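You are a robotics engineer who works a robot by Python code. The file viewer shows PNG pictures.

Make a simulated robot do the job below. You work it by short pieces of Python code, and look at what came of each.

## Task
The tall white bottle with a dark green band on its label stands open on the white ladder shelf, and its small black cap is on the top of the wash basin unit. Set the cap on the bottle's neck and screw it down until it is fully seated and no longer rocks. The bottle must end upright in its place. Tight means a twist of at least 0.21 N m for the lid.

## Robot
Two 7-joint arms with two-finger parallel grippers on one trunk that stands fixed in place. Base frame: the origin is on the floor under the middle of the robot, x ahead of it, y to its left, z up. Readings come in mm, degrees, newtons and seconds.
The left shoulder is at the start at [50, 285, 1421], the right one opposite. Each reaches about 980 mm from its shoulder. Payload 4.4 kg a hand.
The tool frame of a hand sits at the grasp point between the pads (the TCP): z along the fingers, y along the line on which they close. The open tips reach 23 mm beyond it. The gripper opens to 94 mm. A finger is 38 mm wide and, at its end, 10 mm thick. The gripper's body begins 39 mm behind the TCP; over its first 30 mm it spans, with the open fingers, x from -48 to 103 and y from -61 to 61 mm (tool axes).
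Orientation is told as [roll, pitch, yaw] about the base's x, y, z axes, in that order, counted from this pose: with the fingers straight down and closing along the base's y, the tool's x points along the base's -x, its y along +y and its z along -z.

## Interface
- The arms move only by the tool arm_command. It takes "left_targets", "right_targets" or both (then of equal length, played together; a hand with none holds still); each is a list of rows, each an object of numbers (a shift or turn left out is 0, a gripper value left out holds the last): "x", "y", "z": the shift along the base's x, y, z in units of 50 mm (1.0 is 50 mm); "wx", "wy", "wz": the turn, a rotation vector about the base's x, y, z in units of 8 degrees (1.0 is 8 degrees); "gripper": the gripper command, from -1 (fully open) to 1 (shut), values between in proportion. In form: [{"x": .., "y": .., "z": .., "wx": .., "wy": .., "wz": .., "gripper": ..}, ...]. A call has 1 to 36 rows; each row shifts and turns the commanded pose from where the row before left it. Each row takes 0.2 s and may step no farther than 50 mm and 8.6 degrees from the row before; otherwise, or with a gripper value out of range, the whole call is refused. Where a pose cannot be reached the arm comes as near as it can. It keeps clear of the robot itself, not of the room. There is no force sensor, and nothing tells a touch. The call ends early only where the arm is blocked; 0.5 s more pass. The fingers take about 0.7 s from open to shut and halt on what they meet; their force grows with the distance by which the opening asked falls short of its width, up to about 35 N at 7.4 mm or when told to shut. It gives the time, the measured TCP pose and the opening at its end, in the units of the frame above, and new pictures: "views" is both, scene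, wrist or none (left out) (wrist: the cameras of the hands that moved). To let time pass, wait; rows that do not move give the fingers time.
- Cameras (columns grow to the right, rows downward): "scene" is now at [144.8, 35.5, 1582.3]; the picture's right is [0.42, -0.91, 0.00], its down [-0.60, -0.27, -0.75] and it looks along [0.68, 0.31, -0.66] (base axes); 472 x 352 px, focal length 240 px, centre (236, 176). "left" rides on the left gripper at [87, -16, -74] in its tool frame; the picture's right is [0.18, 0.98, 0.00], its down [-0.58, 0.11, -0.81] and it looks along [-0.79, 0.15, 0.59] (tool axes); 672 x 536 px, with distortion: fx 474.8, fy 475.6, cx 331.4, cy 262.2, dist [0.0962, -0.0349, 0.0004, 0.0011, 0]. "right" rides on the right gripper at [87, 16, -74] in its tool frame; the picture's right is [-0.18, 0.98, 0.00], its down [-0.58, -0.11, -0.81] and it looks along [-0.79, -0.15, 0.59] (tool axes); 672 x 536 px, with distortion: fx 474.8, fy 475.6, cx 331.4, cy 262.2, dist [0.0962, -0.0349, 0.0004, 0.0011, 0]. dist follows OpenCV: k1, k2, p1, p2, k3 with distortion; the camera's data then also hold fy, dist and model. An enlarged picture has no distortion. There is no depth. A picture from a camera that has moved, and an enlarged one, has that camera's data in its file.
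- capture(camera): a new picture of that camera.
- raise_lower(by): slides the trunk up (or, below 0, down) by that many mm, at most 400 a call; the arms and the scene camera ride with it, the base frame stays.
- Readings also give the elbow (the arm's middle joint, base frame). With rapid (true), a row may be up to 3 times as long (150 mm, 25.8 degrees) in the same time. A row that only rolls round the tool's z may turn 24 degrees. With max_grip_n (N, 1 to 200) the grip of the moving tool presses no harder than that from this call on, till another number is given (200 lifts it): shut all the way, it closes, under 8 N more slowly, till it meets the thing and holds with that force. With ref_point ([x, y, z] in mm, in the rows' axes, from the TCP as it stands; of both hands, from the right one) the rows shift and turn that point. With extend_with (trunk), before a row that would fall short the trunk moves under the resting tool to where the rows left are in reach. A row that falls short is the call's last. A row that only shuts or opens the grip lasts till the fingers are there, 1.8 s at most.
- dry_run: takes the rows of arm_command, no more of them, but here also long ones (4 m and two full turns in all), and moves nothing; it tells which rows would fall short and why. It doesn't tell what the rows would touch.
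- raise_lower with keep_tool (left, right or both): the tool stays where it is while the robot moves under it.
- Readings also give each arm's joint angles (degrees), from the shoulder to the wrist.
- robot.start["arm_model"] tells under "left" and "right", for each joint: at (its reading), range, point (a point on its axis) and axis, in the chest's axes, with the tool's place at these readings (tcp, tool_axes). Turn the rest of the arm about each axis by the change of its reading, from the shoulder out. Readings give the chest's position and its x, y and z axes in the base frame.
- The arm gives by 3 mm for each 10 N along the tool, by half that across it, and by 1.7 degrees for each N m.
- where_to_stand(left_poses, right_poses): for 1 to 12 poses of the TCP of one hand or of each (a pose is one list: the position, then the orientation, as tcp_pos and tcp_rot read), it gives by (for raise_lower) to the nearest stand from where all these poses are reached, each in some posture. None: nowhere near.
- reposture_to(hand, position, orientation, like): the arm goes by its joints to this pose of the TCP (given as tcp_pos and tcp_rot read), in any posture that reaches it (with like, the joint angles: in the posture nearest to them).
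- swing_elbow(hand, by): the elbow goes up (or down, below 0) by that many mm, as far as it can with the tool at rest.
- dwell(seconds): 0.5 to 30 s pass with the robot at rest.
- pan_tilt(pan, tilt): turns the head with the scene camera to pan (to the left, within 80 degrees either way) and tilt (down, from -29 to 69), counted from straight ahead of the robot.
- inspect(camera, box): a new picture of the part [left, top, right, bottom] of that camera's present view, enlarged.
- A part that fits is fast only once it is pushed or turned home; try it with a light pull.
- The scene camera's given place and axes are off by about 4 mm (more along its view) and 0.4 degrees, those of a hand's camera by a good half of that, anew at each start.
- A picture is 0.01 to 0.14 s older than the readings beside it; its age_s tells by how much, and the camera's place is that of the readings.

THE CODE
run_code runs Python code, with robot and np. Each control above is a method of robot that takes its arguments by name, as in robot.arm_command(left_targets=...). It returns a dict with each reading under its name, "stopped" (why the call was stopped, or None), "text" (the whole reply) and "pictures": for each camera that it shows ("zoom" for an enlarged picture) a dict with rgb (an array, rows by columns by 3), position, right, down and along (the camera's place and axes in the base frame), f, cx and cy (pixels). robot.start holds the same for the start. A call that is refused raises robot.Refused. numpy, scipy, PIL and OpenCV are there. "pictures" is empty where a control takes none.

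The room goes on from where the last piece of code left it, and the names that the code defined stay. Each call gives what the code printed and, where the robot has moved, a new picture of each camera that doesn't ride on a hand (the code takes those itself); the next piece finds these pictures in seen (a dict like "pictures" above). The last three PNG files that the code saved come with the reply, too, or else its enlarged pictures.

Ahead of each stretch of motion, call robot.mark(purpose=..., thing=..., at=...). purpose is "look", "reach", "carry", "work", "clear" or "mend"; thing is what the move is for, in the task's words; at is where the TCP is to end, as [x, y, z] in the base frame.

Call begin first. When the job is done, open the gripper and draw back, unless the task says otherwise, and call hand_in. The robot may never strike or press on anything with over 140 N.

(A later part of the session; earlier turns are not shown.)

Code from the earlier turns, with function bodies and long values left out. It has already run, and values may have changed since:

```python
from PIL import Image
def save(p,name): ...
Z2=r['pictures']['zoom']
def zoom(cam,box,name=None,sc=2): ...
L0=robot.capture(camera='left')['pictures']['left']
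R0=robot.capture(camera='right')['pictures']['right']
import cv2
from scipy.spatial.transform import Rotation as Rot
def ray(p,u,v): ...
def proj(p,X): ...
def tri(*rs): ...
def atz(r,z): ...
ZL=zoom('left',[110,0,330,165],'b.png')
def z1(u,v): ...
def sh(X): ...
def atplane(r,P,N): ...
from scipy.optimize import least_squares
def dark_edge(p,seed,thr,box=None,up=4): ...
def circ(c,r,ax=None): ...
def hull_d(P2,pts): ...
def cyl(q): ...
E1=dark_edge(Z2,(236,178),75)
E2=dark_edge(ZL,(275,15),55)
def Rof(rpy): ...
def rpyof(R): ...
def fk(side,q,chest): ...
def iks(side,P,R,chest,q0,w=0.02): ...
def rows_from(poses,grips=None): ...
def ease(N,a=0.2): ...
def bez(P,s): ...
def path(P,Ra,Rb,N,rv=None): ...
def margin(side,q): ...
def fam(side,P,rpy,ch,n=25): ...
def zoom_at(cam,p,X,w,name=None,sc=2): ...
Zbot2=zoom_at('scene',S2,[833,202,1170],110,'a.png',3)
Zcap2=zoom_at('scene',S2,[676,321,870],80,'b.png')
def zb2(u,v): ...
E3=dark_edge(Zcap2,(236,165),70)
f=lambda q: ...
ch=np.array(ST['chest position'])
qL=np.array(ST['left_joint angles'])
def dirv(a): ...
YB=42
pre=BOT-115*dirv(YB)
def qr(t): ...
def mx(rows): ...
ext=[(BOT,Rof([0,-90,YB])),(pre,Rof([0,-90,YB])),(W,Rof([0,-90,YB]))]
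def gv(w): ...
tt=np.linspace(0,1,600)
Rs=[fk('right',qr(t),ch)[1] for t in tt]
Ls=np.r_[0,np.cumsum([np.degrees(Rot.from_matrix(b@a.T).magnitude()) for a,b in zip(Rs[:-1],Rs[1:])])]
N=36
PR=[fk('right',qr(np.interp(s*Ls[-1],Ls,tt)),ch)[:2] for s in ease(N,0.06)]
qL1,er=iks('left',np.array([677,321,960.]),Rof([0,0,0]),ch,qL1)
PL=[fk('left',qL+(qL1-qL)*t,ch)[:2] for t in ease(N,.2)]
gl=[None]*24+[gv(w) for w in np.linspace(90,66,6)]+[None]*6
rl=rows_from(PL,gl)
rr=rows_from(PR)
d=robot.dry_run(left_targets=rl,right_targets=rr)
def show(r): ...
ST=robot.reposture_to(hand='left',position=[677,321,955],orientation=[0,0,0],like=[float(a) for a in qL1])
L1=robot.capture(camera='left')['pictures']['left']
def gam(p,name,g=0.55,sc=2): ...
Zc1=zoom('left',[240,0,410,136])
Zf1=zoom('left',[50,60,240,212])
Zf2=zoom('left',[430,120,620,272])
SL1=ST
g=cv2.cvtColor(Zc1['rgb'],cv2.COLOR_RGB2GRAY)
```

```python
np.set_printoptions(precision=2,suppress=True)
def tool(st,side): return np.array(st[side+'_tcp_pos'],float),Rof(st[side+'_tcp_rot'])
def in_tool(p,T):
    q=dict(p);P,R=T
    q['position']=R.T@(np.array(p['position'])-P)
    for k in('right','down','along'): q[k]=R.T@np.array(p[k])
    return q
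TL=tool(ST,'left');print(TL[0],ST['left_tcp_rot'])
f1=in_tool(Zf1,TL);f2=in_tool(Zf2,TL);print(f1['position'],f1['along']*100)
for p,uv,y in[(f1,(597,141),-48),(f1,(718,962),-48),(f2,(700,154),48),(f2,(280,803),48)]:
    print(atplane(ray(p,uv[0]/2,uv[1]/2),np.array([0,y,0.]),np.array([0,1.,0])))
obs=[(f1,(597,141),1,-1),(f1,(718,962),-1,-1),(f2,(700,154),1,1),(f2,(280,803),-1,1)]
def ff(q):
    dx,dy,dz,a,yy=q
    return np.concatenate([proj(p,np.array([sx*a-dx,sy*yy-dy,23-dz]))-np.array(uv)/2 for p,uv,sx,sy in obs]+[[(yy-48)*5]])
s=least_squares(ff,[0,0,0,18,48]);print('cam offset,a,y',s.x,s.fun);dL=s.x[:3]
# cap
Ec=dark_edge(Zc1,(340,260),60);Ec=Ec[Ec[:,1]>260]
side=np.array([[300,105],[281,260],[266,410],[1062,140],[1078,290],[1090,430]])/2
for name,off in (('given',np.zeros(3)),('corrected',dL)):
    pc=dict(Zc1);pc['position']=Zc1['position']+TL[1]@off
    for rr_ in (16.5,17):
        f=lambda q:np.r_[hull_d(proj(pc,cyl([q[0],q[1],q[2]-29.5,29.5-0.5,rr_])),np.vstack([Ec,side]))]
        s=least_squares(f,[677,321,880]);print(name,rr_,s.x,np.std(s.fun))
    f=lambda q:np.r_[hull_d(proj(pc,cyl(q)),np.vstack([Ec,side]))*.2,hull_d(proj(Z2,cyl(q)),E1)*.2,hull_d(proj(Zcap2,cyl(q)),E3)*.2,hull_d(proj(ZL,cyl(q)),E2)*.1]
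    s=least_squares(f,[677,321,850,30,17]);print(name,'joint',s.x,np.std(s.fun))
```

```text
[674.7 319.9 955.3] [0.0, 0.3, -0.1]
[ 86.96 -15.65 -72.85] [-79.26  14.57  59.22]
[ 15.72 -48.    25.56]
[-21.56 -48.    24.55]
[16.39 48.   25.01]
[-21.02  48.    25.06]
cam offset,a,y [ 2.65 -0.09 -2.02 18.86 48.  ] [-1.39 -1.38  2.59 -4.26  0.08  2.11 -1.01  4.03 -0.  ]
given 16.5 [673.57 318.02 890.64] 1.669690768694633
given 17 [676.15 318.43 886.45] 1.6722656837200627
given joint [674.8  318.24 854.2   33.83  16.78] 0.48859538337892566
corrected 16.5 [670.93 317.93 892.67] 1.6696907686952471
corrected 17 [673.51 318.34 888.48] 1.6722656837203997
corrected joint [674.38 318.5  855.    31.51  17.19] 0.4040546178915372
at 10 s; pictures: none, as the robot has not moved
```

```python
qR=np.array(ST['right_joint angles']);ch=np.array([0.5,-0.5,1220.9])
Rs=[fk('right',qr(t),ch)[1] for t in tt]
Ls=np.r_[0,np.cumsum([np.degrees(Rot.from_matrix(b@a.T).magnitude()) for a,b in zip(Rs[:-1],Rs[1:])])]
PR=[fk('right',qr(np.interp(s*Ls[-1],Ls,tt)),ch)[:2] for s in ease(36,0.06)]
PR[0]=tool(ST,'right')
PL=path([TL[0],[675,318.4,887]],TL[1],Rof([0,0,0]),12);PL+= [PL[-1]]*24
gl=[gv(w) for w in np.linspace(88,64,5)]+[None]*31
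rl=rows_from(PL,gl);rr=rows_from(PR);print(mx(rl),mx(rr))
d=robot.dry_run(left_targets=rl,right_targets=rr);print(d['text'])
d2=robot.dry_run(right_targets=rows_from(PR[::2]+ext));print(d2['text'])
if 'every row is in reach' in d['text'] and mx(rr)[1]<8.6:
    robot.mark(purpose='reach',thing='small black cap (left hand) and tall white bottle (right hand)',at=[float(a) for a in pre])
    ST=robot.arm_command(left_targets=rl,right_targets=rr,views='both')
    print(ST['text'])
    L2=ST['pictures']['left'];R1=ST['pictures']['right'];save(L2,'a.png');save(R1,'b.png')
```

```text
(np.float64(6.6542657298489445), np.float64(0.030801402262367127)) (np.float64(22.207179806288114), np.float64(8.532600255799078))
every row is in reach
every row is in reach
time: 18.1
left_tcp_pos: [676.4, 319.8, 886.1]
left_tcp_rot: [0.3, -0.3, -0.1]
left_grip_width: 64.1
left_joint angles: [83.8, 41.5, -104.4, 80.9, 87.9, -70.9, 40.4]
left_elbow: [373.7, 550.2, 1177.4]
right_tcp_pos: [752.1, 126.1, 1164.5]
right_tcp_rot: [52.2, -89.9, -10.4]
right_grip_width: 94.2
right_joint angles: [78.4, 10.6, -81.0, 79.2, -3.0, -25.7, 79.7]
right_elbow: [457.7, -343.0, 1140.7]
left joints allow a turn about the tool's z of: [210.0, -130.0]
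right joints allow a turn about the tool's z of: [160.0, -340.0]
trunk travel left (down, up): [-300.0, 263.0]
chest position: [0.4, -0.5, 1220.2]
chest axes: [[1.0, 0.0, -0.0001], [0.0, 1.0, 0.0], [0.0001, 0.0, 1.0]]
head pan, tilt: [15.0, 30.0]
at 18 s; pictures: scene, a.png, b.png
```

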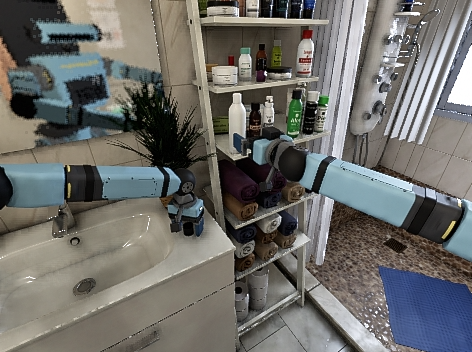

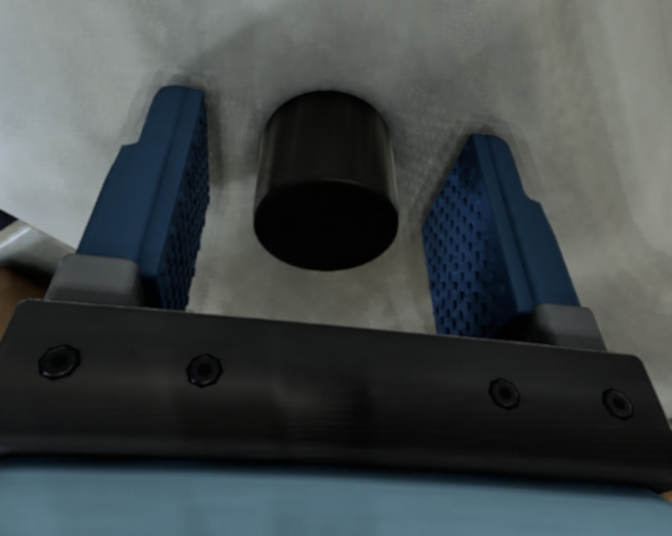

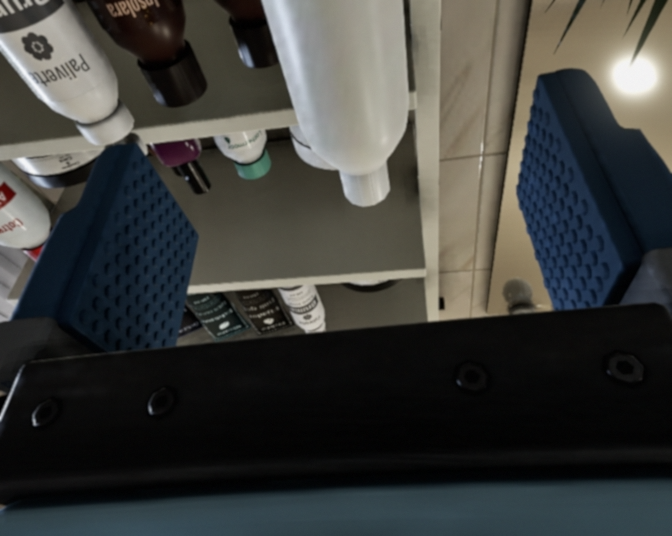

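```python
ST2=ST;TL2=tool(ST,'left');TR2=tool(ST,'right')
Zc2=zoom('left',[200,80,450,280]);gam(Zc2,'a.png')
Zr1=zoom('right',[210,0,490,224]);gam(Zr1,'b.png',0.8)
S3=ST['pictures']['scene']
Zs3=zoom_at('scene',S3,[676,321,880],80,'c.png',3)
Zg1=zoom('right',[50,125,240,277]);Zg2=zoom('right',[470,55,660,207])
print(in_tool(Zc2,TL2)['position'],in_tool(Zr1,TR2)['position'])
```

```text
[ 85.58 -15.86 -74.43] [ 86.2   16.01 -76.16]
at 18 s; pictures: a.png, b.png, c.png
```

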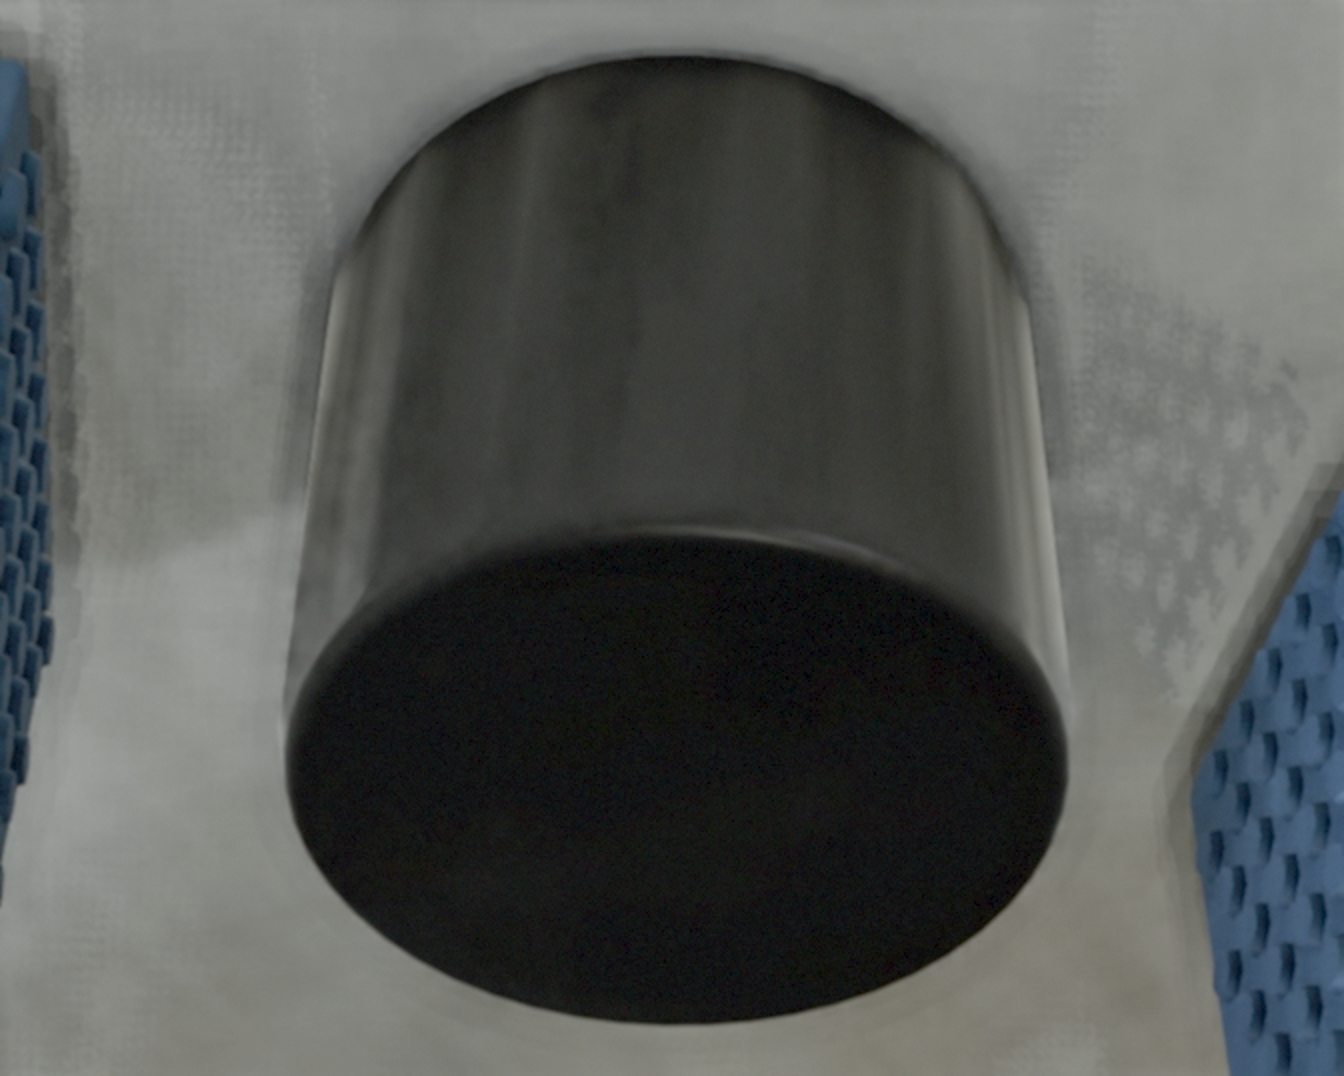

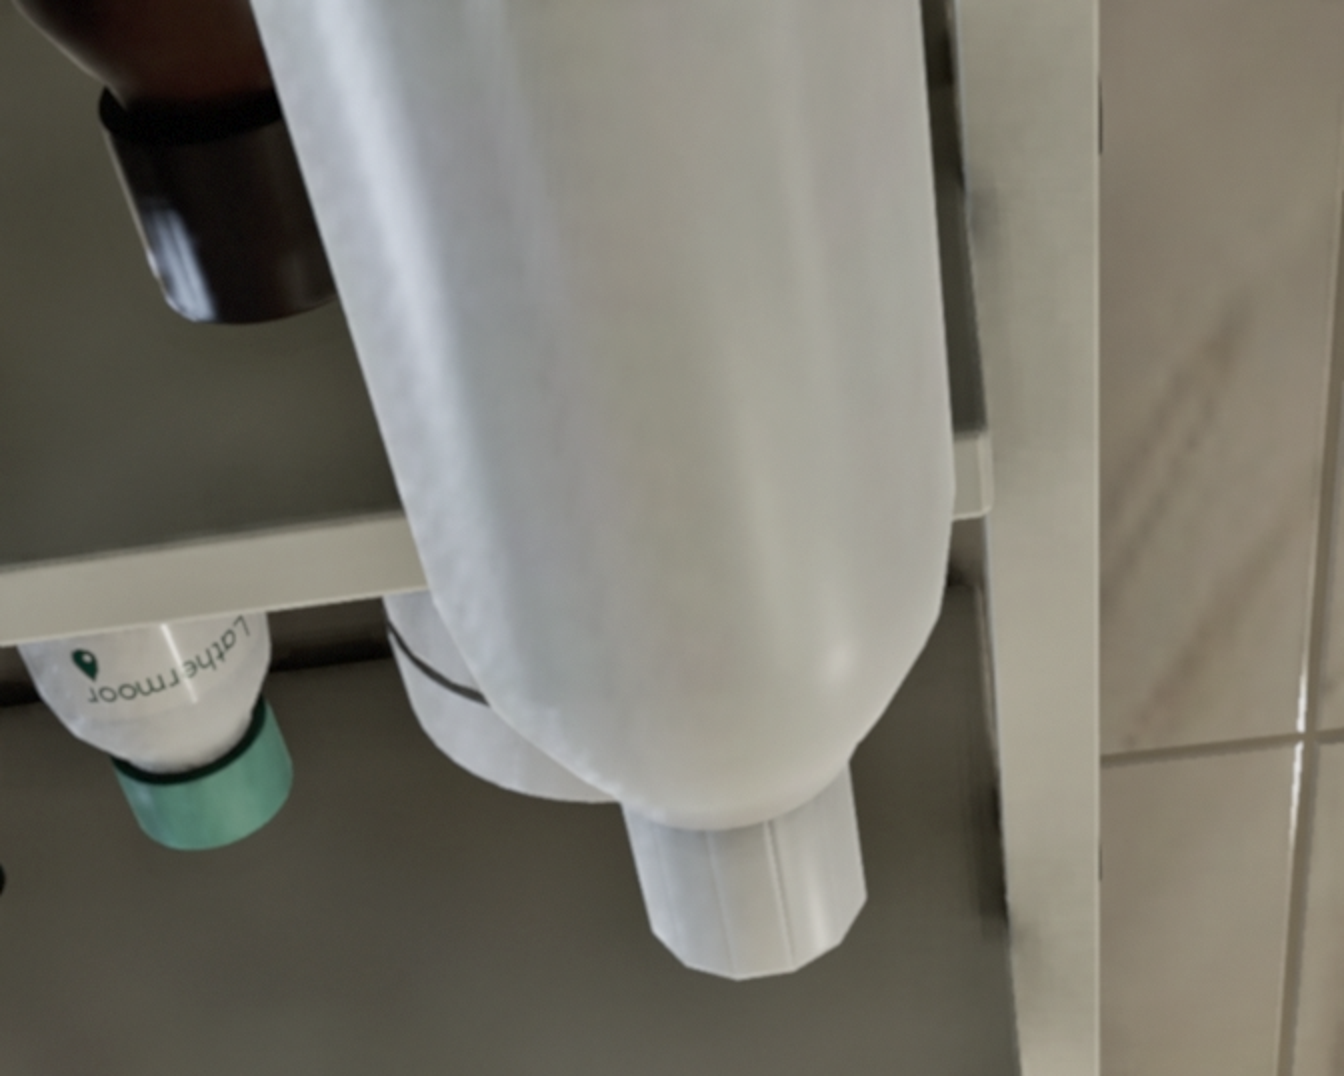

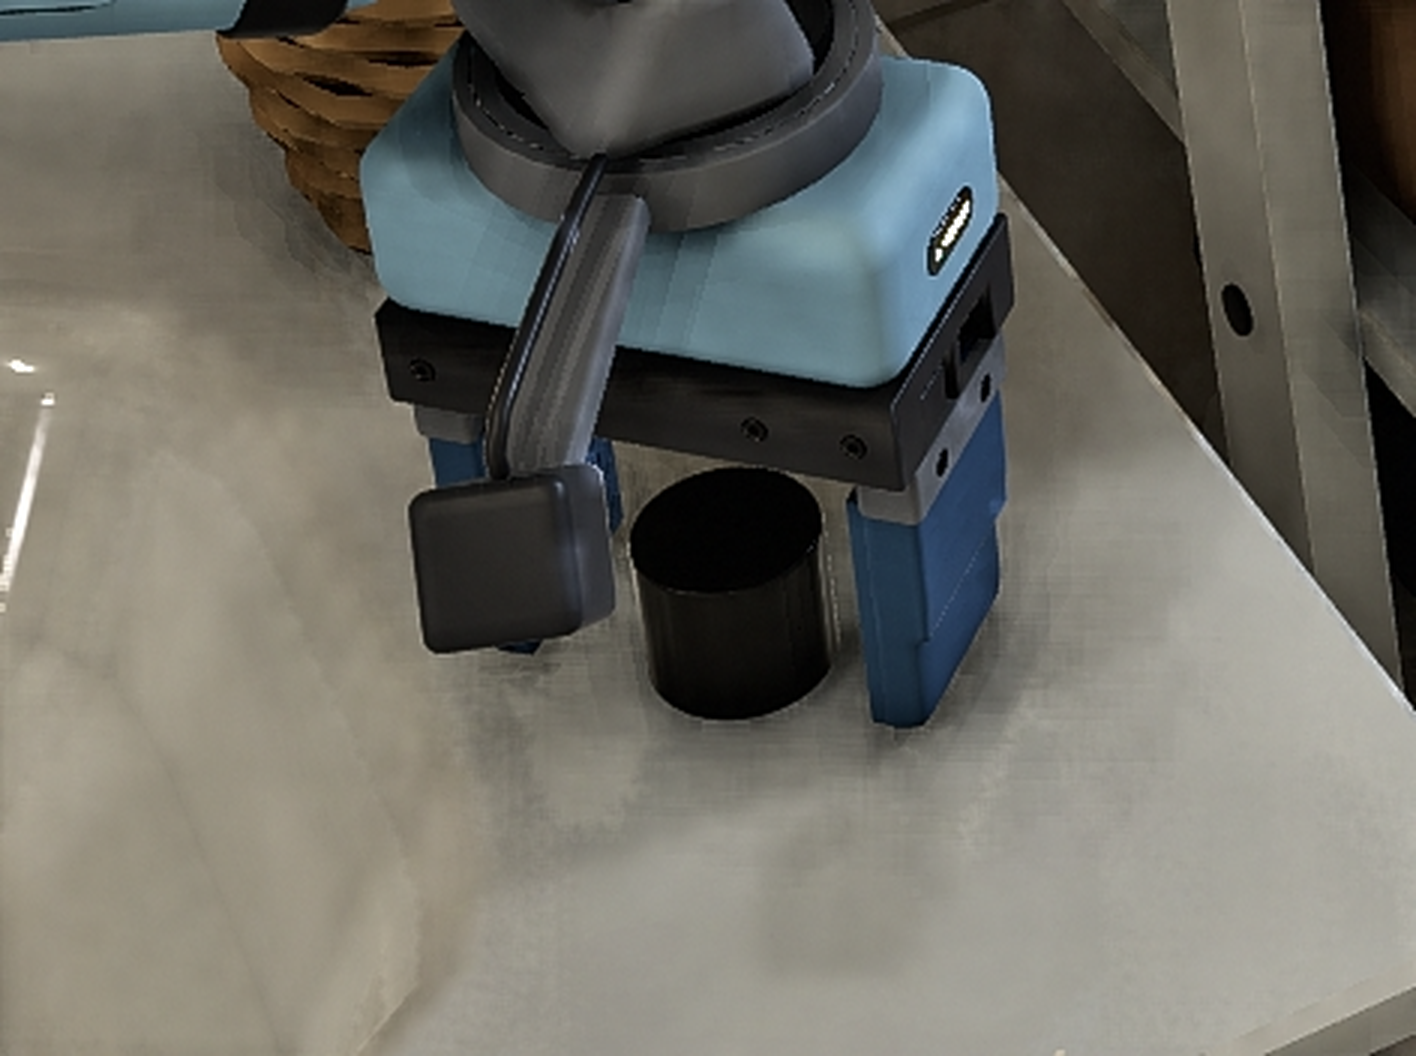

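```python
def camR(p): 
    M=np.stack([p['right'],p['down'],p['along']],1);u,_,vt=np.linalg.svd(M);return u@vt
for side,lst in (('left',[(L0,robot.start),(L1,SL1),(L2,ST2)]),('right',[(R0,robot.start),(R1,ST2)])):
    for p,st in lst:
        T=tool(st,side);q=in_tool(p,T);print(side,q['position'],q['right']*100,q['along']*100)
print(L2['position'],Zc2['position'])
ML=Rot.from_matrix([tool(st,'left')[1].T@camR(p) for p,st in [(L0,robot.start),(L1,SL1),(L2,ST2)]]).mean().as_matrix()
MR=Rot.from_matrix([tool(st,'right')[1].T@camR(p) for p,st in [(R0,robot.start),(R1,ST2)]]).mean().as_matrix()
cL=f1['position']+dL;print('cL',cL)
def as_tool(p,M,c):
    q=dict(p);q['position']=np.array(c);q['right'],q['down'],q['along']=M.T;return q
def tool_from_cam(p,M,c):
    R=camR(p)@M.T;return np.array(p['position'])-R@c,R
for p in (L1,L2):
    P,R=tool_from_cam(p,ML,cL);print(P,rpyof(R))
Ec2=dark_edge(Zc2,(340,380),55)
Ec2=Ec2[((Ec2[:,1]>385)|(Ec2[:,1]<75))]
side2=np.array([[330,300],[311,460],[292,630],[1031,320],[1048,480],[1064,640]])/2
Ec2=np.vstack([Ec2,side2])
def capm(q):
    x,y,z,h,r=q
    return np.vstack([circ([x,y,z],r),circ([x,y,z+h-1],r),circ([x,y,z+h],r-1)])
f=lambda q:np.r_[hull_d(proj(Zc1,capm(q)),np.vstack([Ec,np.array([[300,105],[281,260],[266,410],[1062,140],[1078,290],[1090,430]])/2])),hull_d(proj(Zc2,capm(q)),Ec2)]
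s=least_squares(f,[677,321,850,30,17]);print('two views, given cam',s.x,np.std(s.fun));capq=s.x
P,R=tool_from_cam(L2,ML,cL);print('cap top in tool',R.T@(np.array([capq[0],capq[1],capq[2]+capq[3]])-P))
gam(Zg1,'a.png');gam(Zg2,'b.png')
```

```text
left [ 87.2  -14.37 -75.53] [18.47 98.28  0.06] [-79.17  14.84  59.26]
left [ 86.96 -15.65 -72.85] [18.24 98.32  0.25] [-79.26  14.57  59.22]
left [ 85.58 -15.86 -74.43] [18.4  98.29  0.19] [-79.23  14.72  59.22]
right [ 88.4  16.  -73.6] [-18.61  98.25   0.07] [-79.23 -15.05  59.12]
right [ 86.2   16.01 -76.16] [-18.53  98.27  -0.17] [-79.12 -14.81  59.33]
[590.4 303.7 960. ] [590.4 303.7 960. ]
cL [ 89.6  -15.74 -74.86]
[677.38 319.82 953.29] [-0.04  0.28 -0.17]
[680.43 319.69 885.7 ] [ 0.29 -0.31 -0.08]
two views, given cam [674.06 318.12 859.22  30.93  16.69] 1.7425846912987502
cap top in tool [ 6.34 -1.56 -4.49]
at 18 s; pictures: a.png, b.png
```

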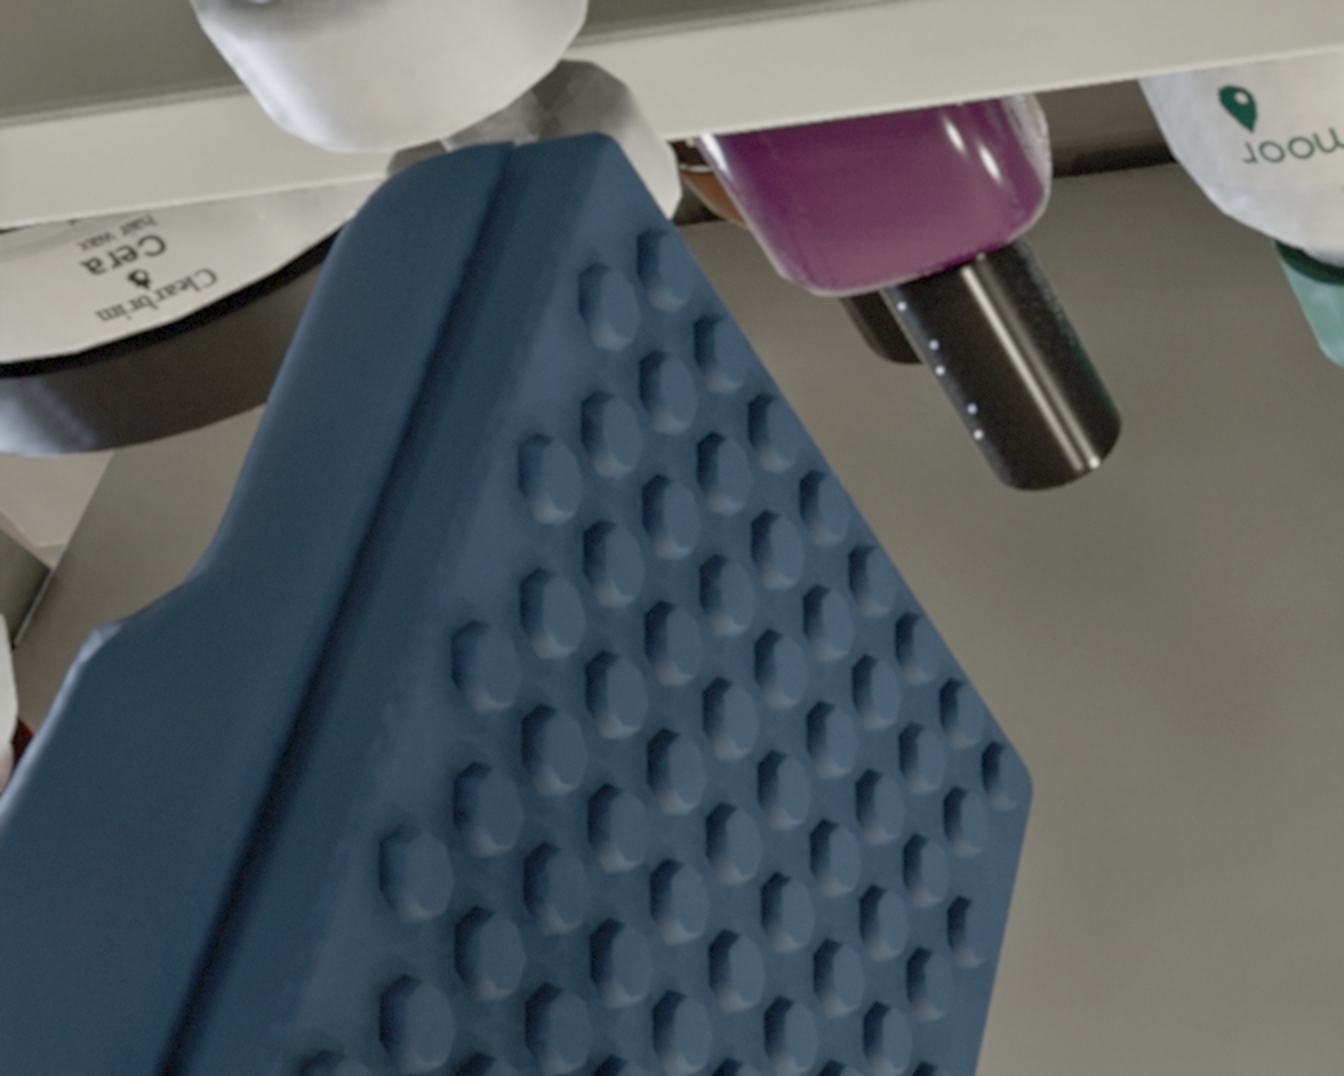

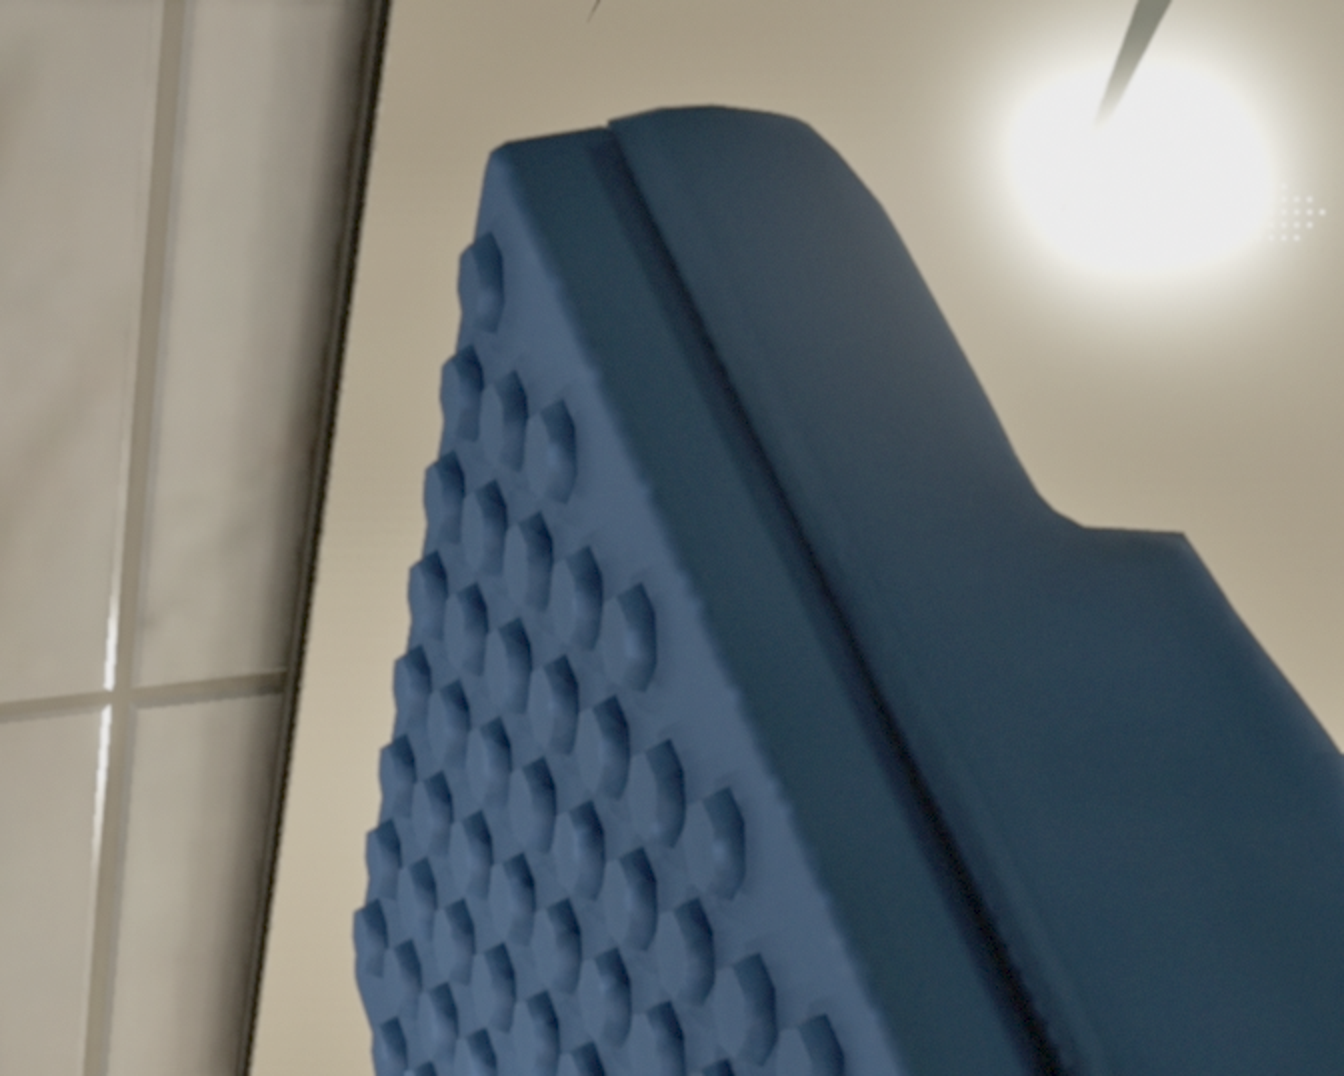

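```python
Zf3=zoom('left',[100,70,290,222]);gam(Zf3,'a.png')
Zf4=zoom('left',[390,115,580,267]);gam(Zf4,'b.png')
# right camera mount from its pads
nomR=np.array([87.3,16,-74.4])
g1=as_tool(Zg1,MR,nomR);g2=as_tool(Zg2,MR,nomR)
obsR=[(g1,(609,131),1,-1),(g1,(1034,780),-1,-1),(g2,(491,146),1,1),(g2,(366,970),-1,1)]
for yy in (47,48):
    s=least_squares(lambda q:np.concatenate([proj(p,np.array([sx*q[3]-q[0],sy*yy-q[1],23-q[2]]))-np.array(uv)/2 for p,uv,sx,sy in obsR]),[0,0,0,18]);print(yy,nomR+s.x[:3],s.x[3],s.fun)
# bottle
body=np.array([[250,0],[325,250],[402,505],[921,0],[938,250],[953,480]])/2
neck=np.array([[626,815],[650,928],[686,966],[738,980],[796,971],[840,944],[867,898],[851,775]])/2
bs2=np.array([[600,400],[605,620],[610,830],[821,400],[818,620],[815,830]])/3
ns2=np.array([[654,150],[654,240],[765,150],[766,240],[709,123],[675,127],[745,127]])/3
def fb(q):
    x,y,zt,rb,rn=q
    Bd=cyl([x,y,1081,145,rb]);Nk=cyl([x,y,zt-30,30,rn])
    return np.r_[hull_d(proj(Zr1,Bd),body)*.12,hull_d(proj(Zr1,Nk),neck)*.15,hull_d(proj(Zbot2,Bd),bs2)*.3,hull_d(proj(Zbot2,Nk),ns2)*.3]
s=least_squares(fb,[836,202,1257,25,12]);print(s.x,s.fun)
print(TR2[0],TR2[1]*100,TR2[1].T@(np.array([s.x[0],s.x[1],1166])-TR2[0]))
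```

```text
47 [ 86.14  14.46 -71.25] 18.142743056746816 [ 0.42 -3.58 -1.57 -2.84  3.81  3.2  -3.92  2.45]
48 [ 87.98  14.77 -73.25] 18.528758972527083 [ 0.42 -3.58 -1.57 -2.84  3.81  3.2  -3.92  2.45]
[ 832.27  199.75 1261.08   25.29   12.87] [ 0.75  0.66  0.53 -0.58 -0.56 -0.58 -0.16  0.24  0.65  0.84  0.79  0.47
 -0.17 -0.88  0.86  0.67  0.47 -0.98 -0.79 -0.63  0.79  0.83 -1.45 -1.24
 -0.77 -0.73 -1.08]
[ 752.1  126.1 1164.5] [[  -0.17  -66.65   74.55]
 [   0.03   74.55   66.65]
 [-100.      0.14   -0.11]] [ -1.61   1.47 108.86]
at 18 s; pictures: a.png, b.png
```

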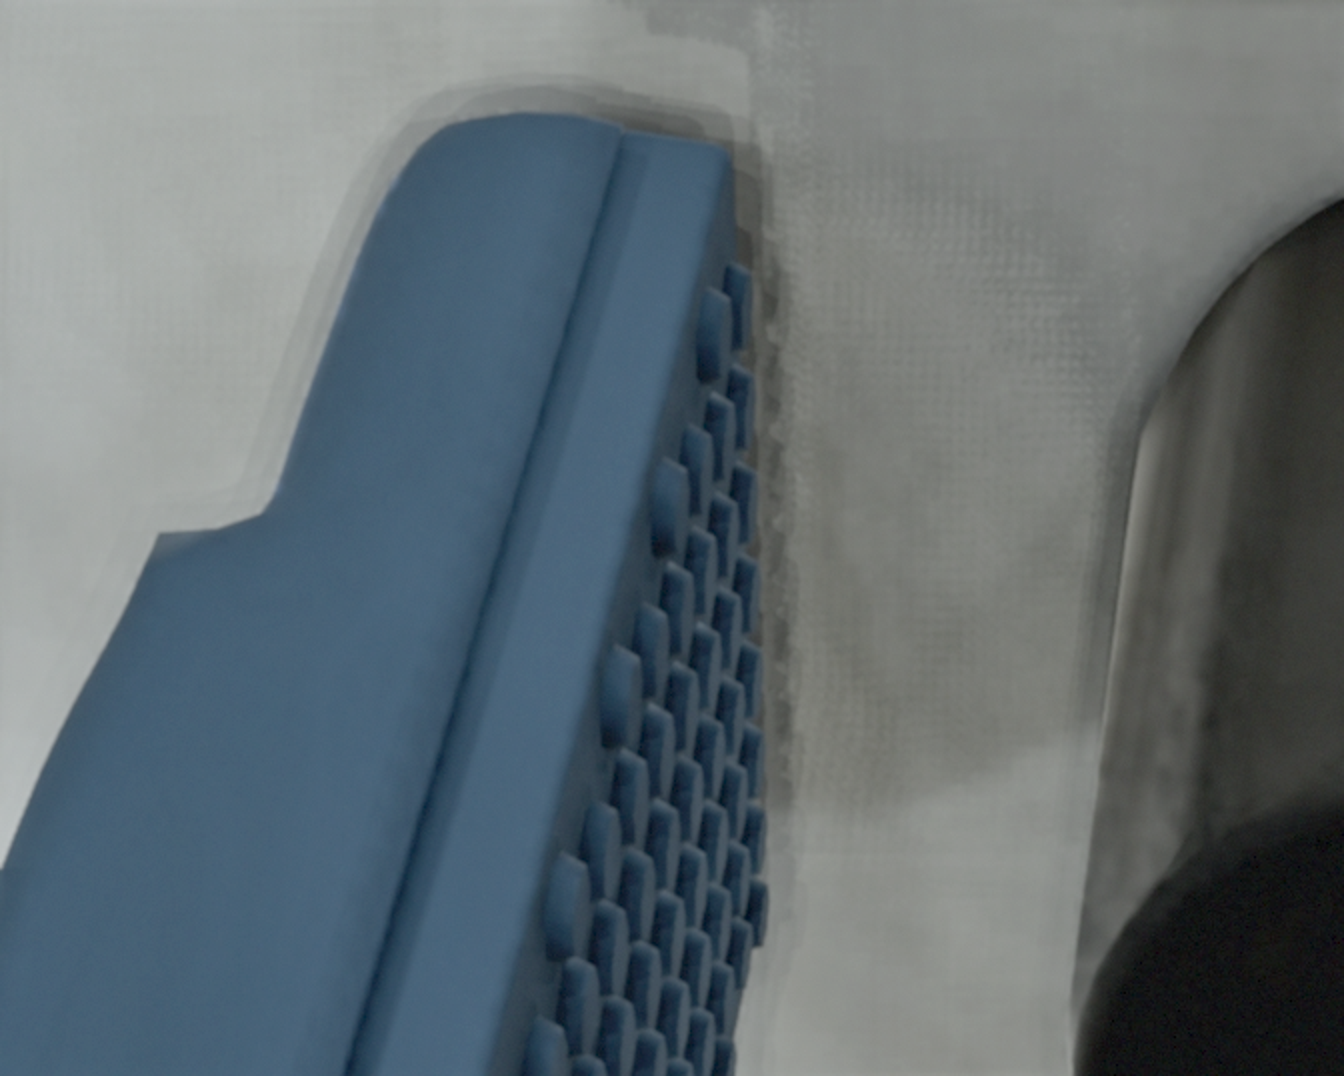

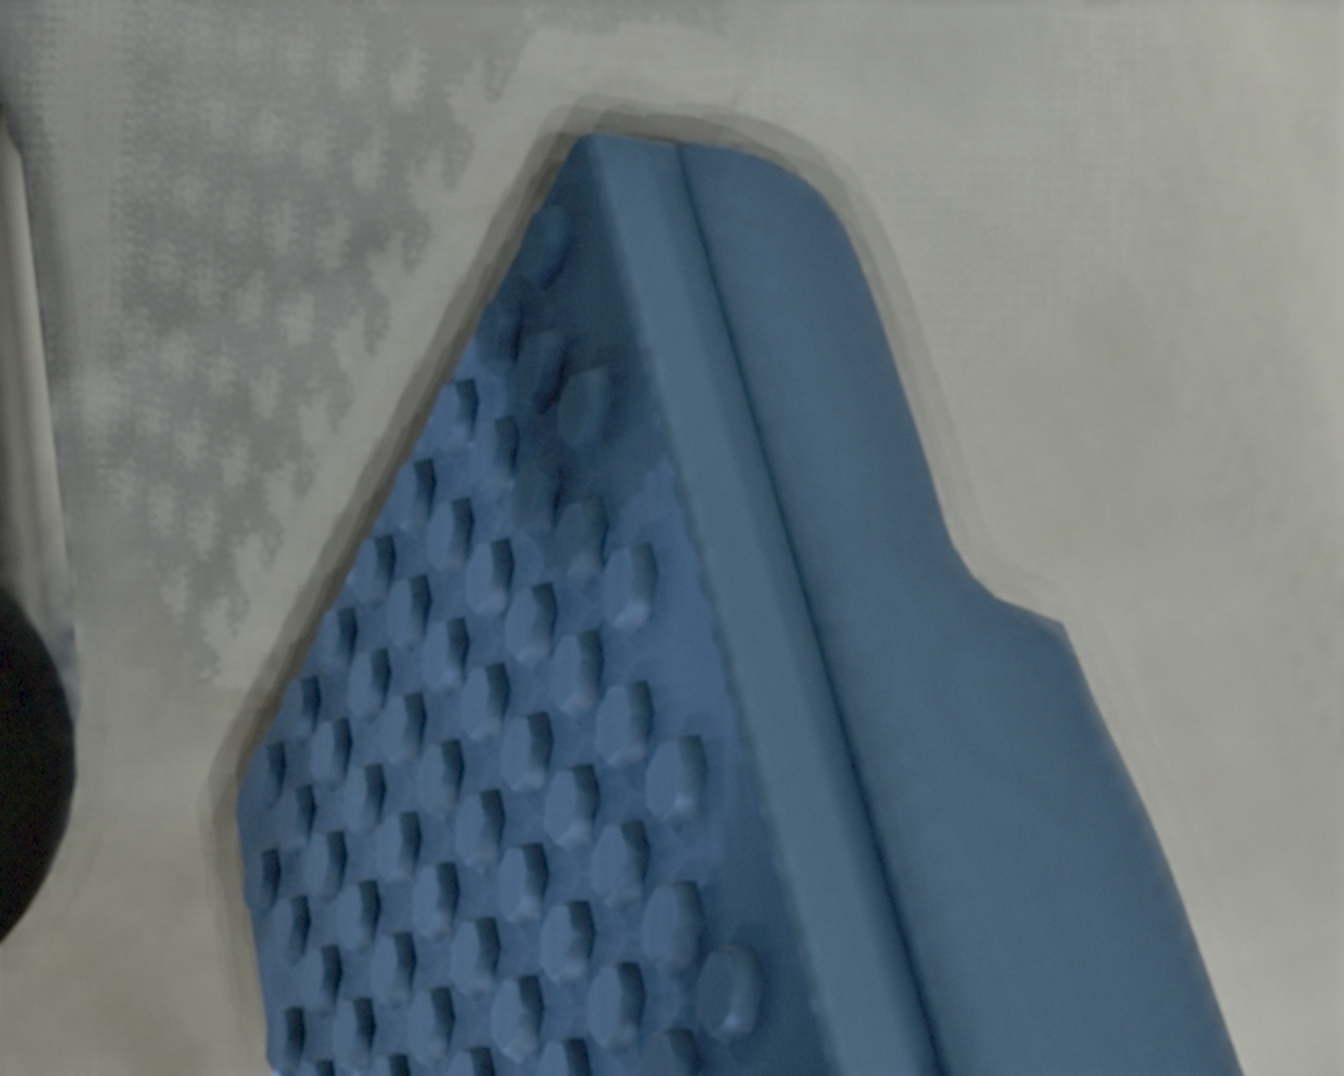

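```python
nomL=np.array([87,-16,-74.])
F1,F2,F3,F4=[as_tool(p,ML,nomL) for p in (Zf1,Zf2,Zf3,Zf4)]
pad=[(F1,(597,141),1,-1,47),(F1,(718,962),-1,-1,47),(F2,(700,154),1,1,47),(F2,(280,803),-1,1,47),(F3,(730,149),1,-1,32.05),(F4,(581,132),1,1,32.05),(F4,(236,795),-1,1,32.05)]
seam=[(F1,(482,122),-1,47),(F2,(791,167),1,47),(F3,(623,131),-1,32.05),(F4,(680,142),1,32.05)]
def ff(q):
    d=q[:3];a,y0,sx_,sy_=q[3:7];Rr=Rot.from_rotvec(np.radians(q[7:10])).as_matrix()
    def pj(p,X):
        p=dict(p);p['position']=p['position']+d
        for k in('right','down','along'):p[k]=Rr@p[k]
        return proj(p,X)
    return np.concatenate([pj(p,np.array([sx*a,sy*(h+y0),23]))-np.array(uv)/2 for p,uv,sx,sy,h in pad]+[pj(p,np.array([sx_,sy*(h+sy_),23]))-np.array(uv)/2 for p,uv,sy,h in seam]+[q[7:10]/0.2])
s=least_squares(ff,[0,0,0,18,1,18,5,0,0,0]);print(s.x,s.fun)
cL=nomL+s.x[:3];ML2=Rot.from_rotvec(np.radians(s.x[7:10])).as_matrix()@ML
pc=as_tool(Zc2,ML2,cL)
def capt(x,y,zt,h,r): return np.vstack([circ([x,y,zt+h],r),circ([x,y,zt+1],r),circ([x,y,zt],r-1)])
for rr_ in (16.7,17,17.3):
    s=least_squares(lambda q:hull_d(proj(pc,capt(*q,rr_)),Ec2),[0,0,0,30]);print(rr_,s.x,np.std(s.fun))
```

```text
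[ 1.53 -0.72 -0.21 18.59  0.65 18.7   4.12 -0.43  0.13 -0.05] [-0.83  0.84  1.51 -3.21 -0.1  -0.33 -0.18  0.2   1.21  0.98  2.11 -0.73
 -0.22  3.11 -1.08 -0.   -0.73 -1.1  -0.42  0.07 -1.03  0.21 -2.14  0.63
 -0.25]
16.7 [ 6.81 -2.13 -4.57 29.82] 1.6005308891826002
17 [ 5.33 -1.87 -3.29 30.35] 1.600059825720926
17.3 [ 3.85 -1.6  -2.02 30.88] 1.599647042984528
at 18 s; pictures: none, as the robot has not moved
```

```python
PL=path([TL2[0],TL2[0]+[-5,-1.7,1]],TL2[1],Rof([0,0,0]),2);PL+=[PL[-1]]*9
gl=[gv(58),gv(52),None,None,1]+[None]*6
PR=path([TR2[0],[833,200.3,1165]],TR2[1],Rof([0,-90,YB]),8,);PR+=[PR[-1]]*3
gr=[gv(w) for w in np.linspace(90,76,4)]+[None]*5+[gv(62),1]
rl=rows_from(PL,gl);rr=rows_from(PR,gr)
d=robot.dry_run(left_targets=rl,right_targets=rr);print(d['text'],mx(rr))
robot.mark(purpose='reach',thing='small black cap (left hand) and tall white bottle (right hand)',at=[833,200.3,1165])
ST=robot.arm_command(left_targets=rl,right_targets=rr,max_grip_n=30,views='both')
print(ST['text']);ST3=ST
L3=ST['pictures']['left'];R2=ST['pictures']['right'];save(L3,'a.png');save(R2,'b.png')
Zs4=zoom_at('scene',ST['pictures']['scene'],[833,202,1170],110,'c.png',3)
```

```text
every row is in reach (np.float64(15.852083807484219), np.float64(0.03228978701012884))
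time: 21.3
left_tcp_pos: [672.2, 318.1, 886.9]
left_tcp_rot: [-0.2, 0.1, 0.2]
left_grip_width: 33.0
left_joint angles: [83.6, 41.9, -104.3, 81.7, 87.9, -70.8, 41.0]
left_elbow: [373.1, 549.7, 1182.7]
right_tcp_pos: [833.2, 199.9, 1166.7]
right_tcp_rot: [45.0, -89.8, -3.0]
right_grip_width: 48.0
right_joint angles: [80.4, -6.2, -79.7, 48.6, -4.1, -11.7, 79.4]
right_elbow: [461.0, -220.4, 1154.6]
left joints allow a turn about the tool's z of: [210.0, -130.0]
right joints allow a turn about the tool's z of: [160.0, -350.0]
trunk travel left (down, up): [-300.0, 263.0]
chest position: [-0.7, -0.1, 1221.3]
chest axes: [[1.0, 0.0, 0.0], [0.0, 1.0, 0.0], [0.0, 0.0, 1.0]]
head pan, tilt: [15.0, 30.0]
at 21 s; pictures: scene, a.png, b.png, c.png
```

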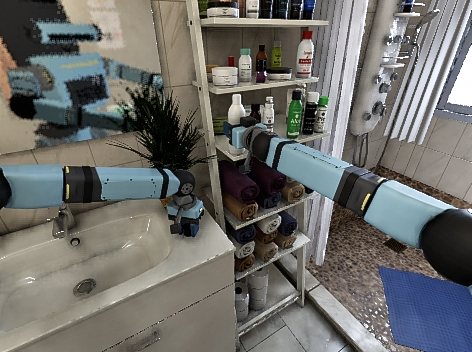

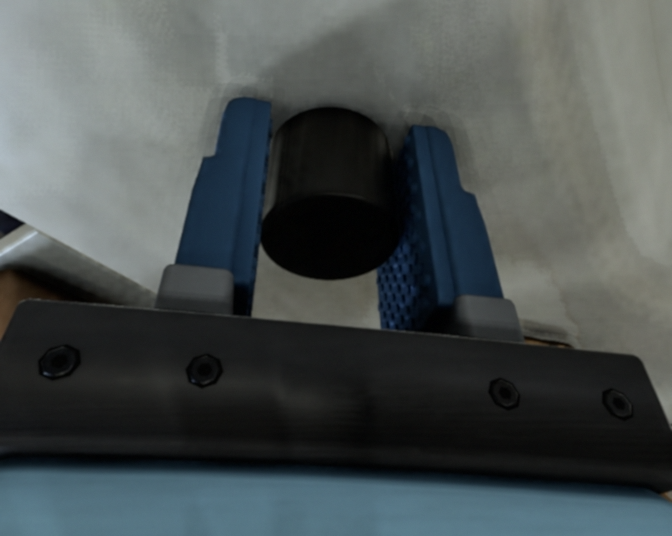

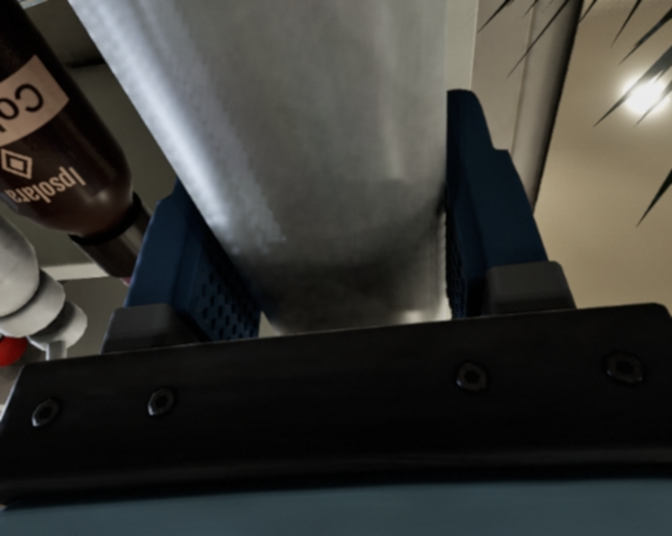

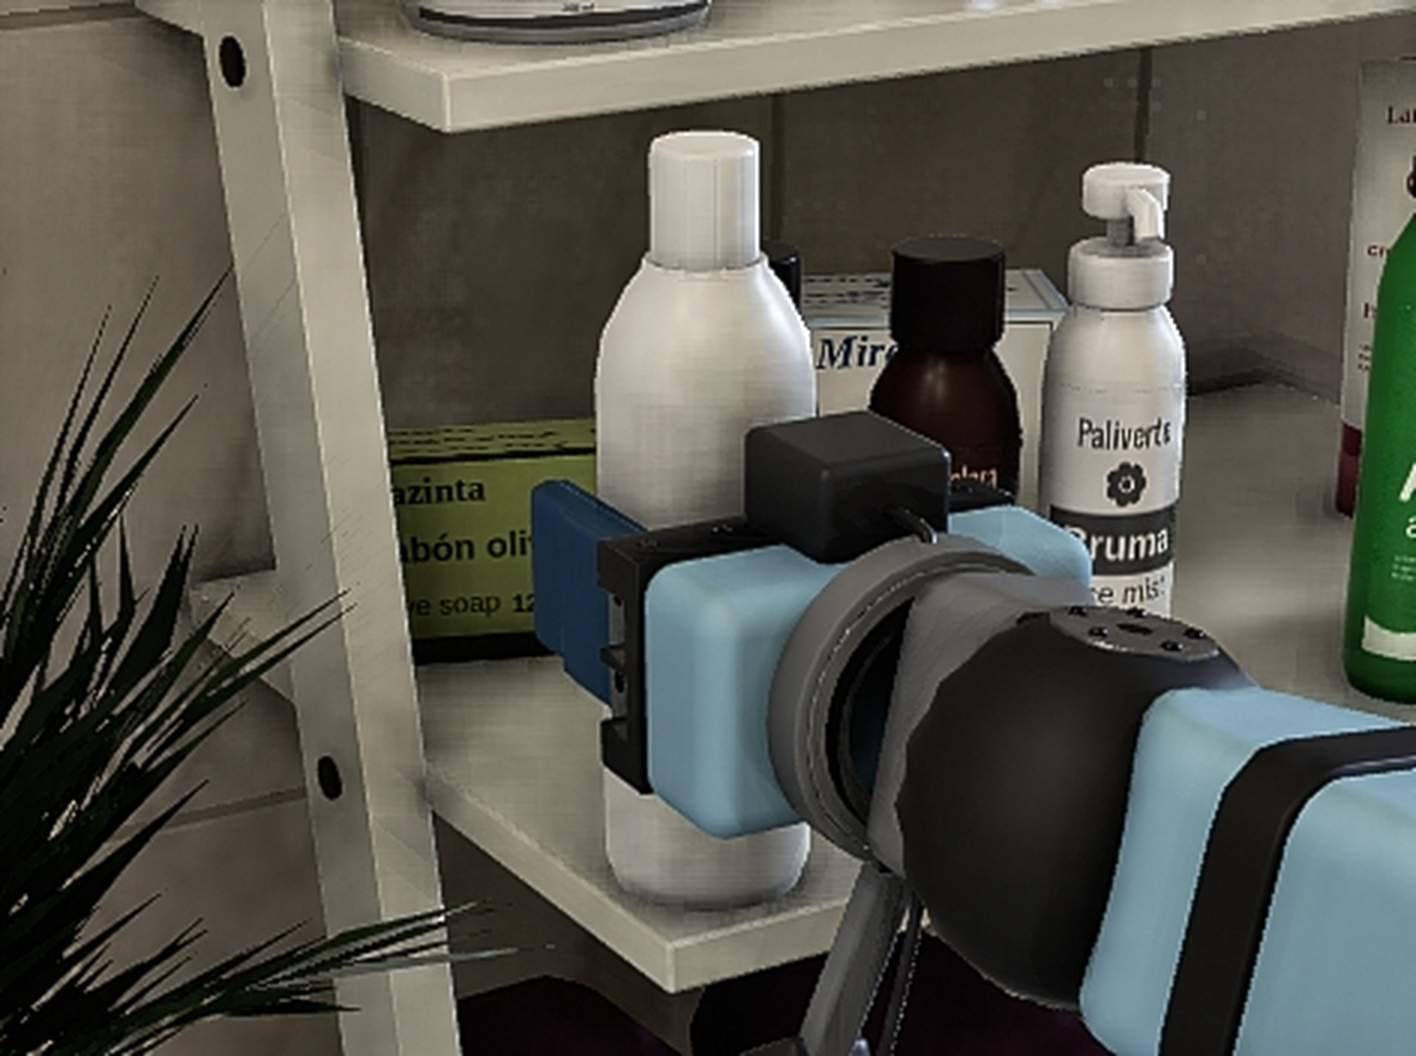

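```python
TL3=tool(ST,'left');TR3=tool(ST,'right')
Zc3=zoom('left',[200,90,450,290]);gam(Zc3,'a.png')
W=np.array([610.,60,1090])
def boxpts(x0,x1,y0,y1,z0,z1,s=12):
    g=np.stack(np.meshgrid(*[np.linspace(a,b,max(2,int((b-a)/s)+1)) for a,b in((x0,x1),(y0,y1),(z0,z1))]),-1).reshape(-1,3);return g
HAND=np.vstack([boxpts(-19,19,-42,42,-39,23),boxpts(-48,30,-61,61,-100,-39),boxpts(70,122,-42,42,-110,-52),boxpts(-50,50,-50,50,-215,-100,25)])
BOTP=np.array([[-z,r*np.cos(a),r*np.sin(a)] for z,r in[(-85,25),(-40,25),(0,25),(40,25),(65,14),(80,13),(94,13)] for a in np.linspace(0,6.28,12)])
CAPP=np.array([[17*np.cos(a),17*np.sin(a),28] for a in np.linspace(0,6.28,12)])
from scipy.spatial import cKDTree
def wp(T,P): return P@T[1].T+T[0]
def clear(TLx,TRx):
    return cKDTree(wp(TRx,np.vstack([HAND,BOTP]))).query(wp(TLx,np.vstack([HAND,CAPP])))[0].min()
N=24
PR=path([TR3[0],TR3[0]+[0,0,30],TR3[0]+[0,0,25]-70*dirv(YB),W+[60,40,50],W],TR3[1],Rof([0,-90,YB]),18);PR+=[PR[-1]]*(N-18)
hov=W+[0,0,93+16+27.5]
PL=path([TL3[0],TL3[0]+[-10,0,220],[630,280,1290],hov+[0,40,45],hov],TL3[1],Rof([0,0,90]),N)
for a,b in zip(PL,PR): print(a[0].round(),b[0].round(),round(clear(a,b)),'L n max',round(max(sh(p)[1] for p in wp(a,HAND)[::7])))
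rl=rows_from(PL);rr=rows_from(PR);print(mx(rl),mx(rr))
print(robot.dry_run(left_targets=rl,right_targets=rr)['text'])
tw=[(hov-[0,0,40],Rof([0,0,a])) for a in (90,10,-70,-150,-230)]
print(robot.dry_run(left_targets=rows_from(PL+tw),right_targets=rows_from(PR+[PR[-1]]*5))['text'])
print(iks('left',hov,Rof([0,0,90]),ch,np.array(ST['left_joint angles'])+[20,-10,0,10,10,-10,110]))
```

```text
[672. 318. 887.] [ 833.  200. 1167.] 73 L n max 73
[672. 318. 894.] [ 832.  199. 1172.] 73 L n max 73
[671. 318. 906.] [ 827.  195. 1180.] 72 L n max 72
[670. 318. 923.] [ 814.  185. 1183.] 74 L n max 70
[669. 317. 946.] [ 799.  174. 1182.] 82 L n max 68
[667. 315. 972.] [ 783.  164. 1179.] 82 L n max 63
[665. 313. 998.] [ 768.  154. 1175.] 87 L n max 58
[ 663.  310. 1024.] [ 752.  144. 1170.] 84 L n max 51
[ 660.  306. 1050.] [ 737.  135. 1164.] 80 L n max 44
[ 657.  301. 1075.] [ 721.  126. 1157.] 76 L n max 34
[ 654.  294. 1100.] [ 706.  117. 1150.] 70 L n max 24
[ 650.  286. 1125.] [ 691.  108. 1142.] 59 L n max 11
[ 647.  276. 1149.] [ 676.  100. 1134.] 48 L n max -1
[ 643.  264. 1172.] [ 662.   91. 1126.] 60 L n max -10
[ 638.  249. 1193.] [ 647.   83. 1117.] 61 L n max -20
[ 634.  232. 1212.] [ 633.   74. 1107.] 69 L n max -32
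[ 630.  212. 1228.] [ 621.   67. 1099.] 87 L n max -46
[ 625.  189. 1240.] [ 614.   62. 1093.] 94 L n max -62
[ 621.  164. 1248.] [ 610.   60. 1090.] 82 L n max -80
[ 617.  139. 1252.] [ 610.   60. 1090.] 64 L n max -98
[ 614.  113. 1251.] [ 610.   60. 1090.] 45 L n max -117
[ 612.   91. 1245.] [ 610.   60. 1090.] 33 L n max -133
[ 611.   75. 1238.] [ 610.   60. 1090.] 26 L n max -145
[ 610.   65. 1231.] [ 610.   60. 1090.] 19 L n max -152
[ 610.   60. 1226.] [ 610.   60. 1090.] 15 L n max -155
(np.float64(26.174063171814964), np.float64(4.373378785524126)) (np.float64(18.981072965065813), np.float64(0.01298701298701306))
every row is in reach
every row is in reach
(array([111.79,  20.59, -97.14,  86.33, 110.25, -92.08, 154.82]), np.float64(0.0021700273393307655))
at 21 s; pictures: scene, a.png
```

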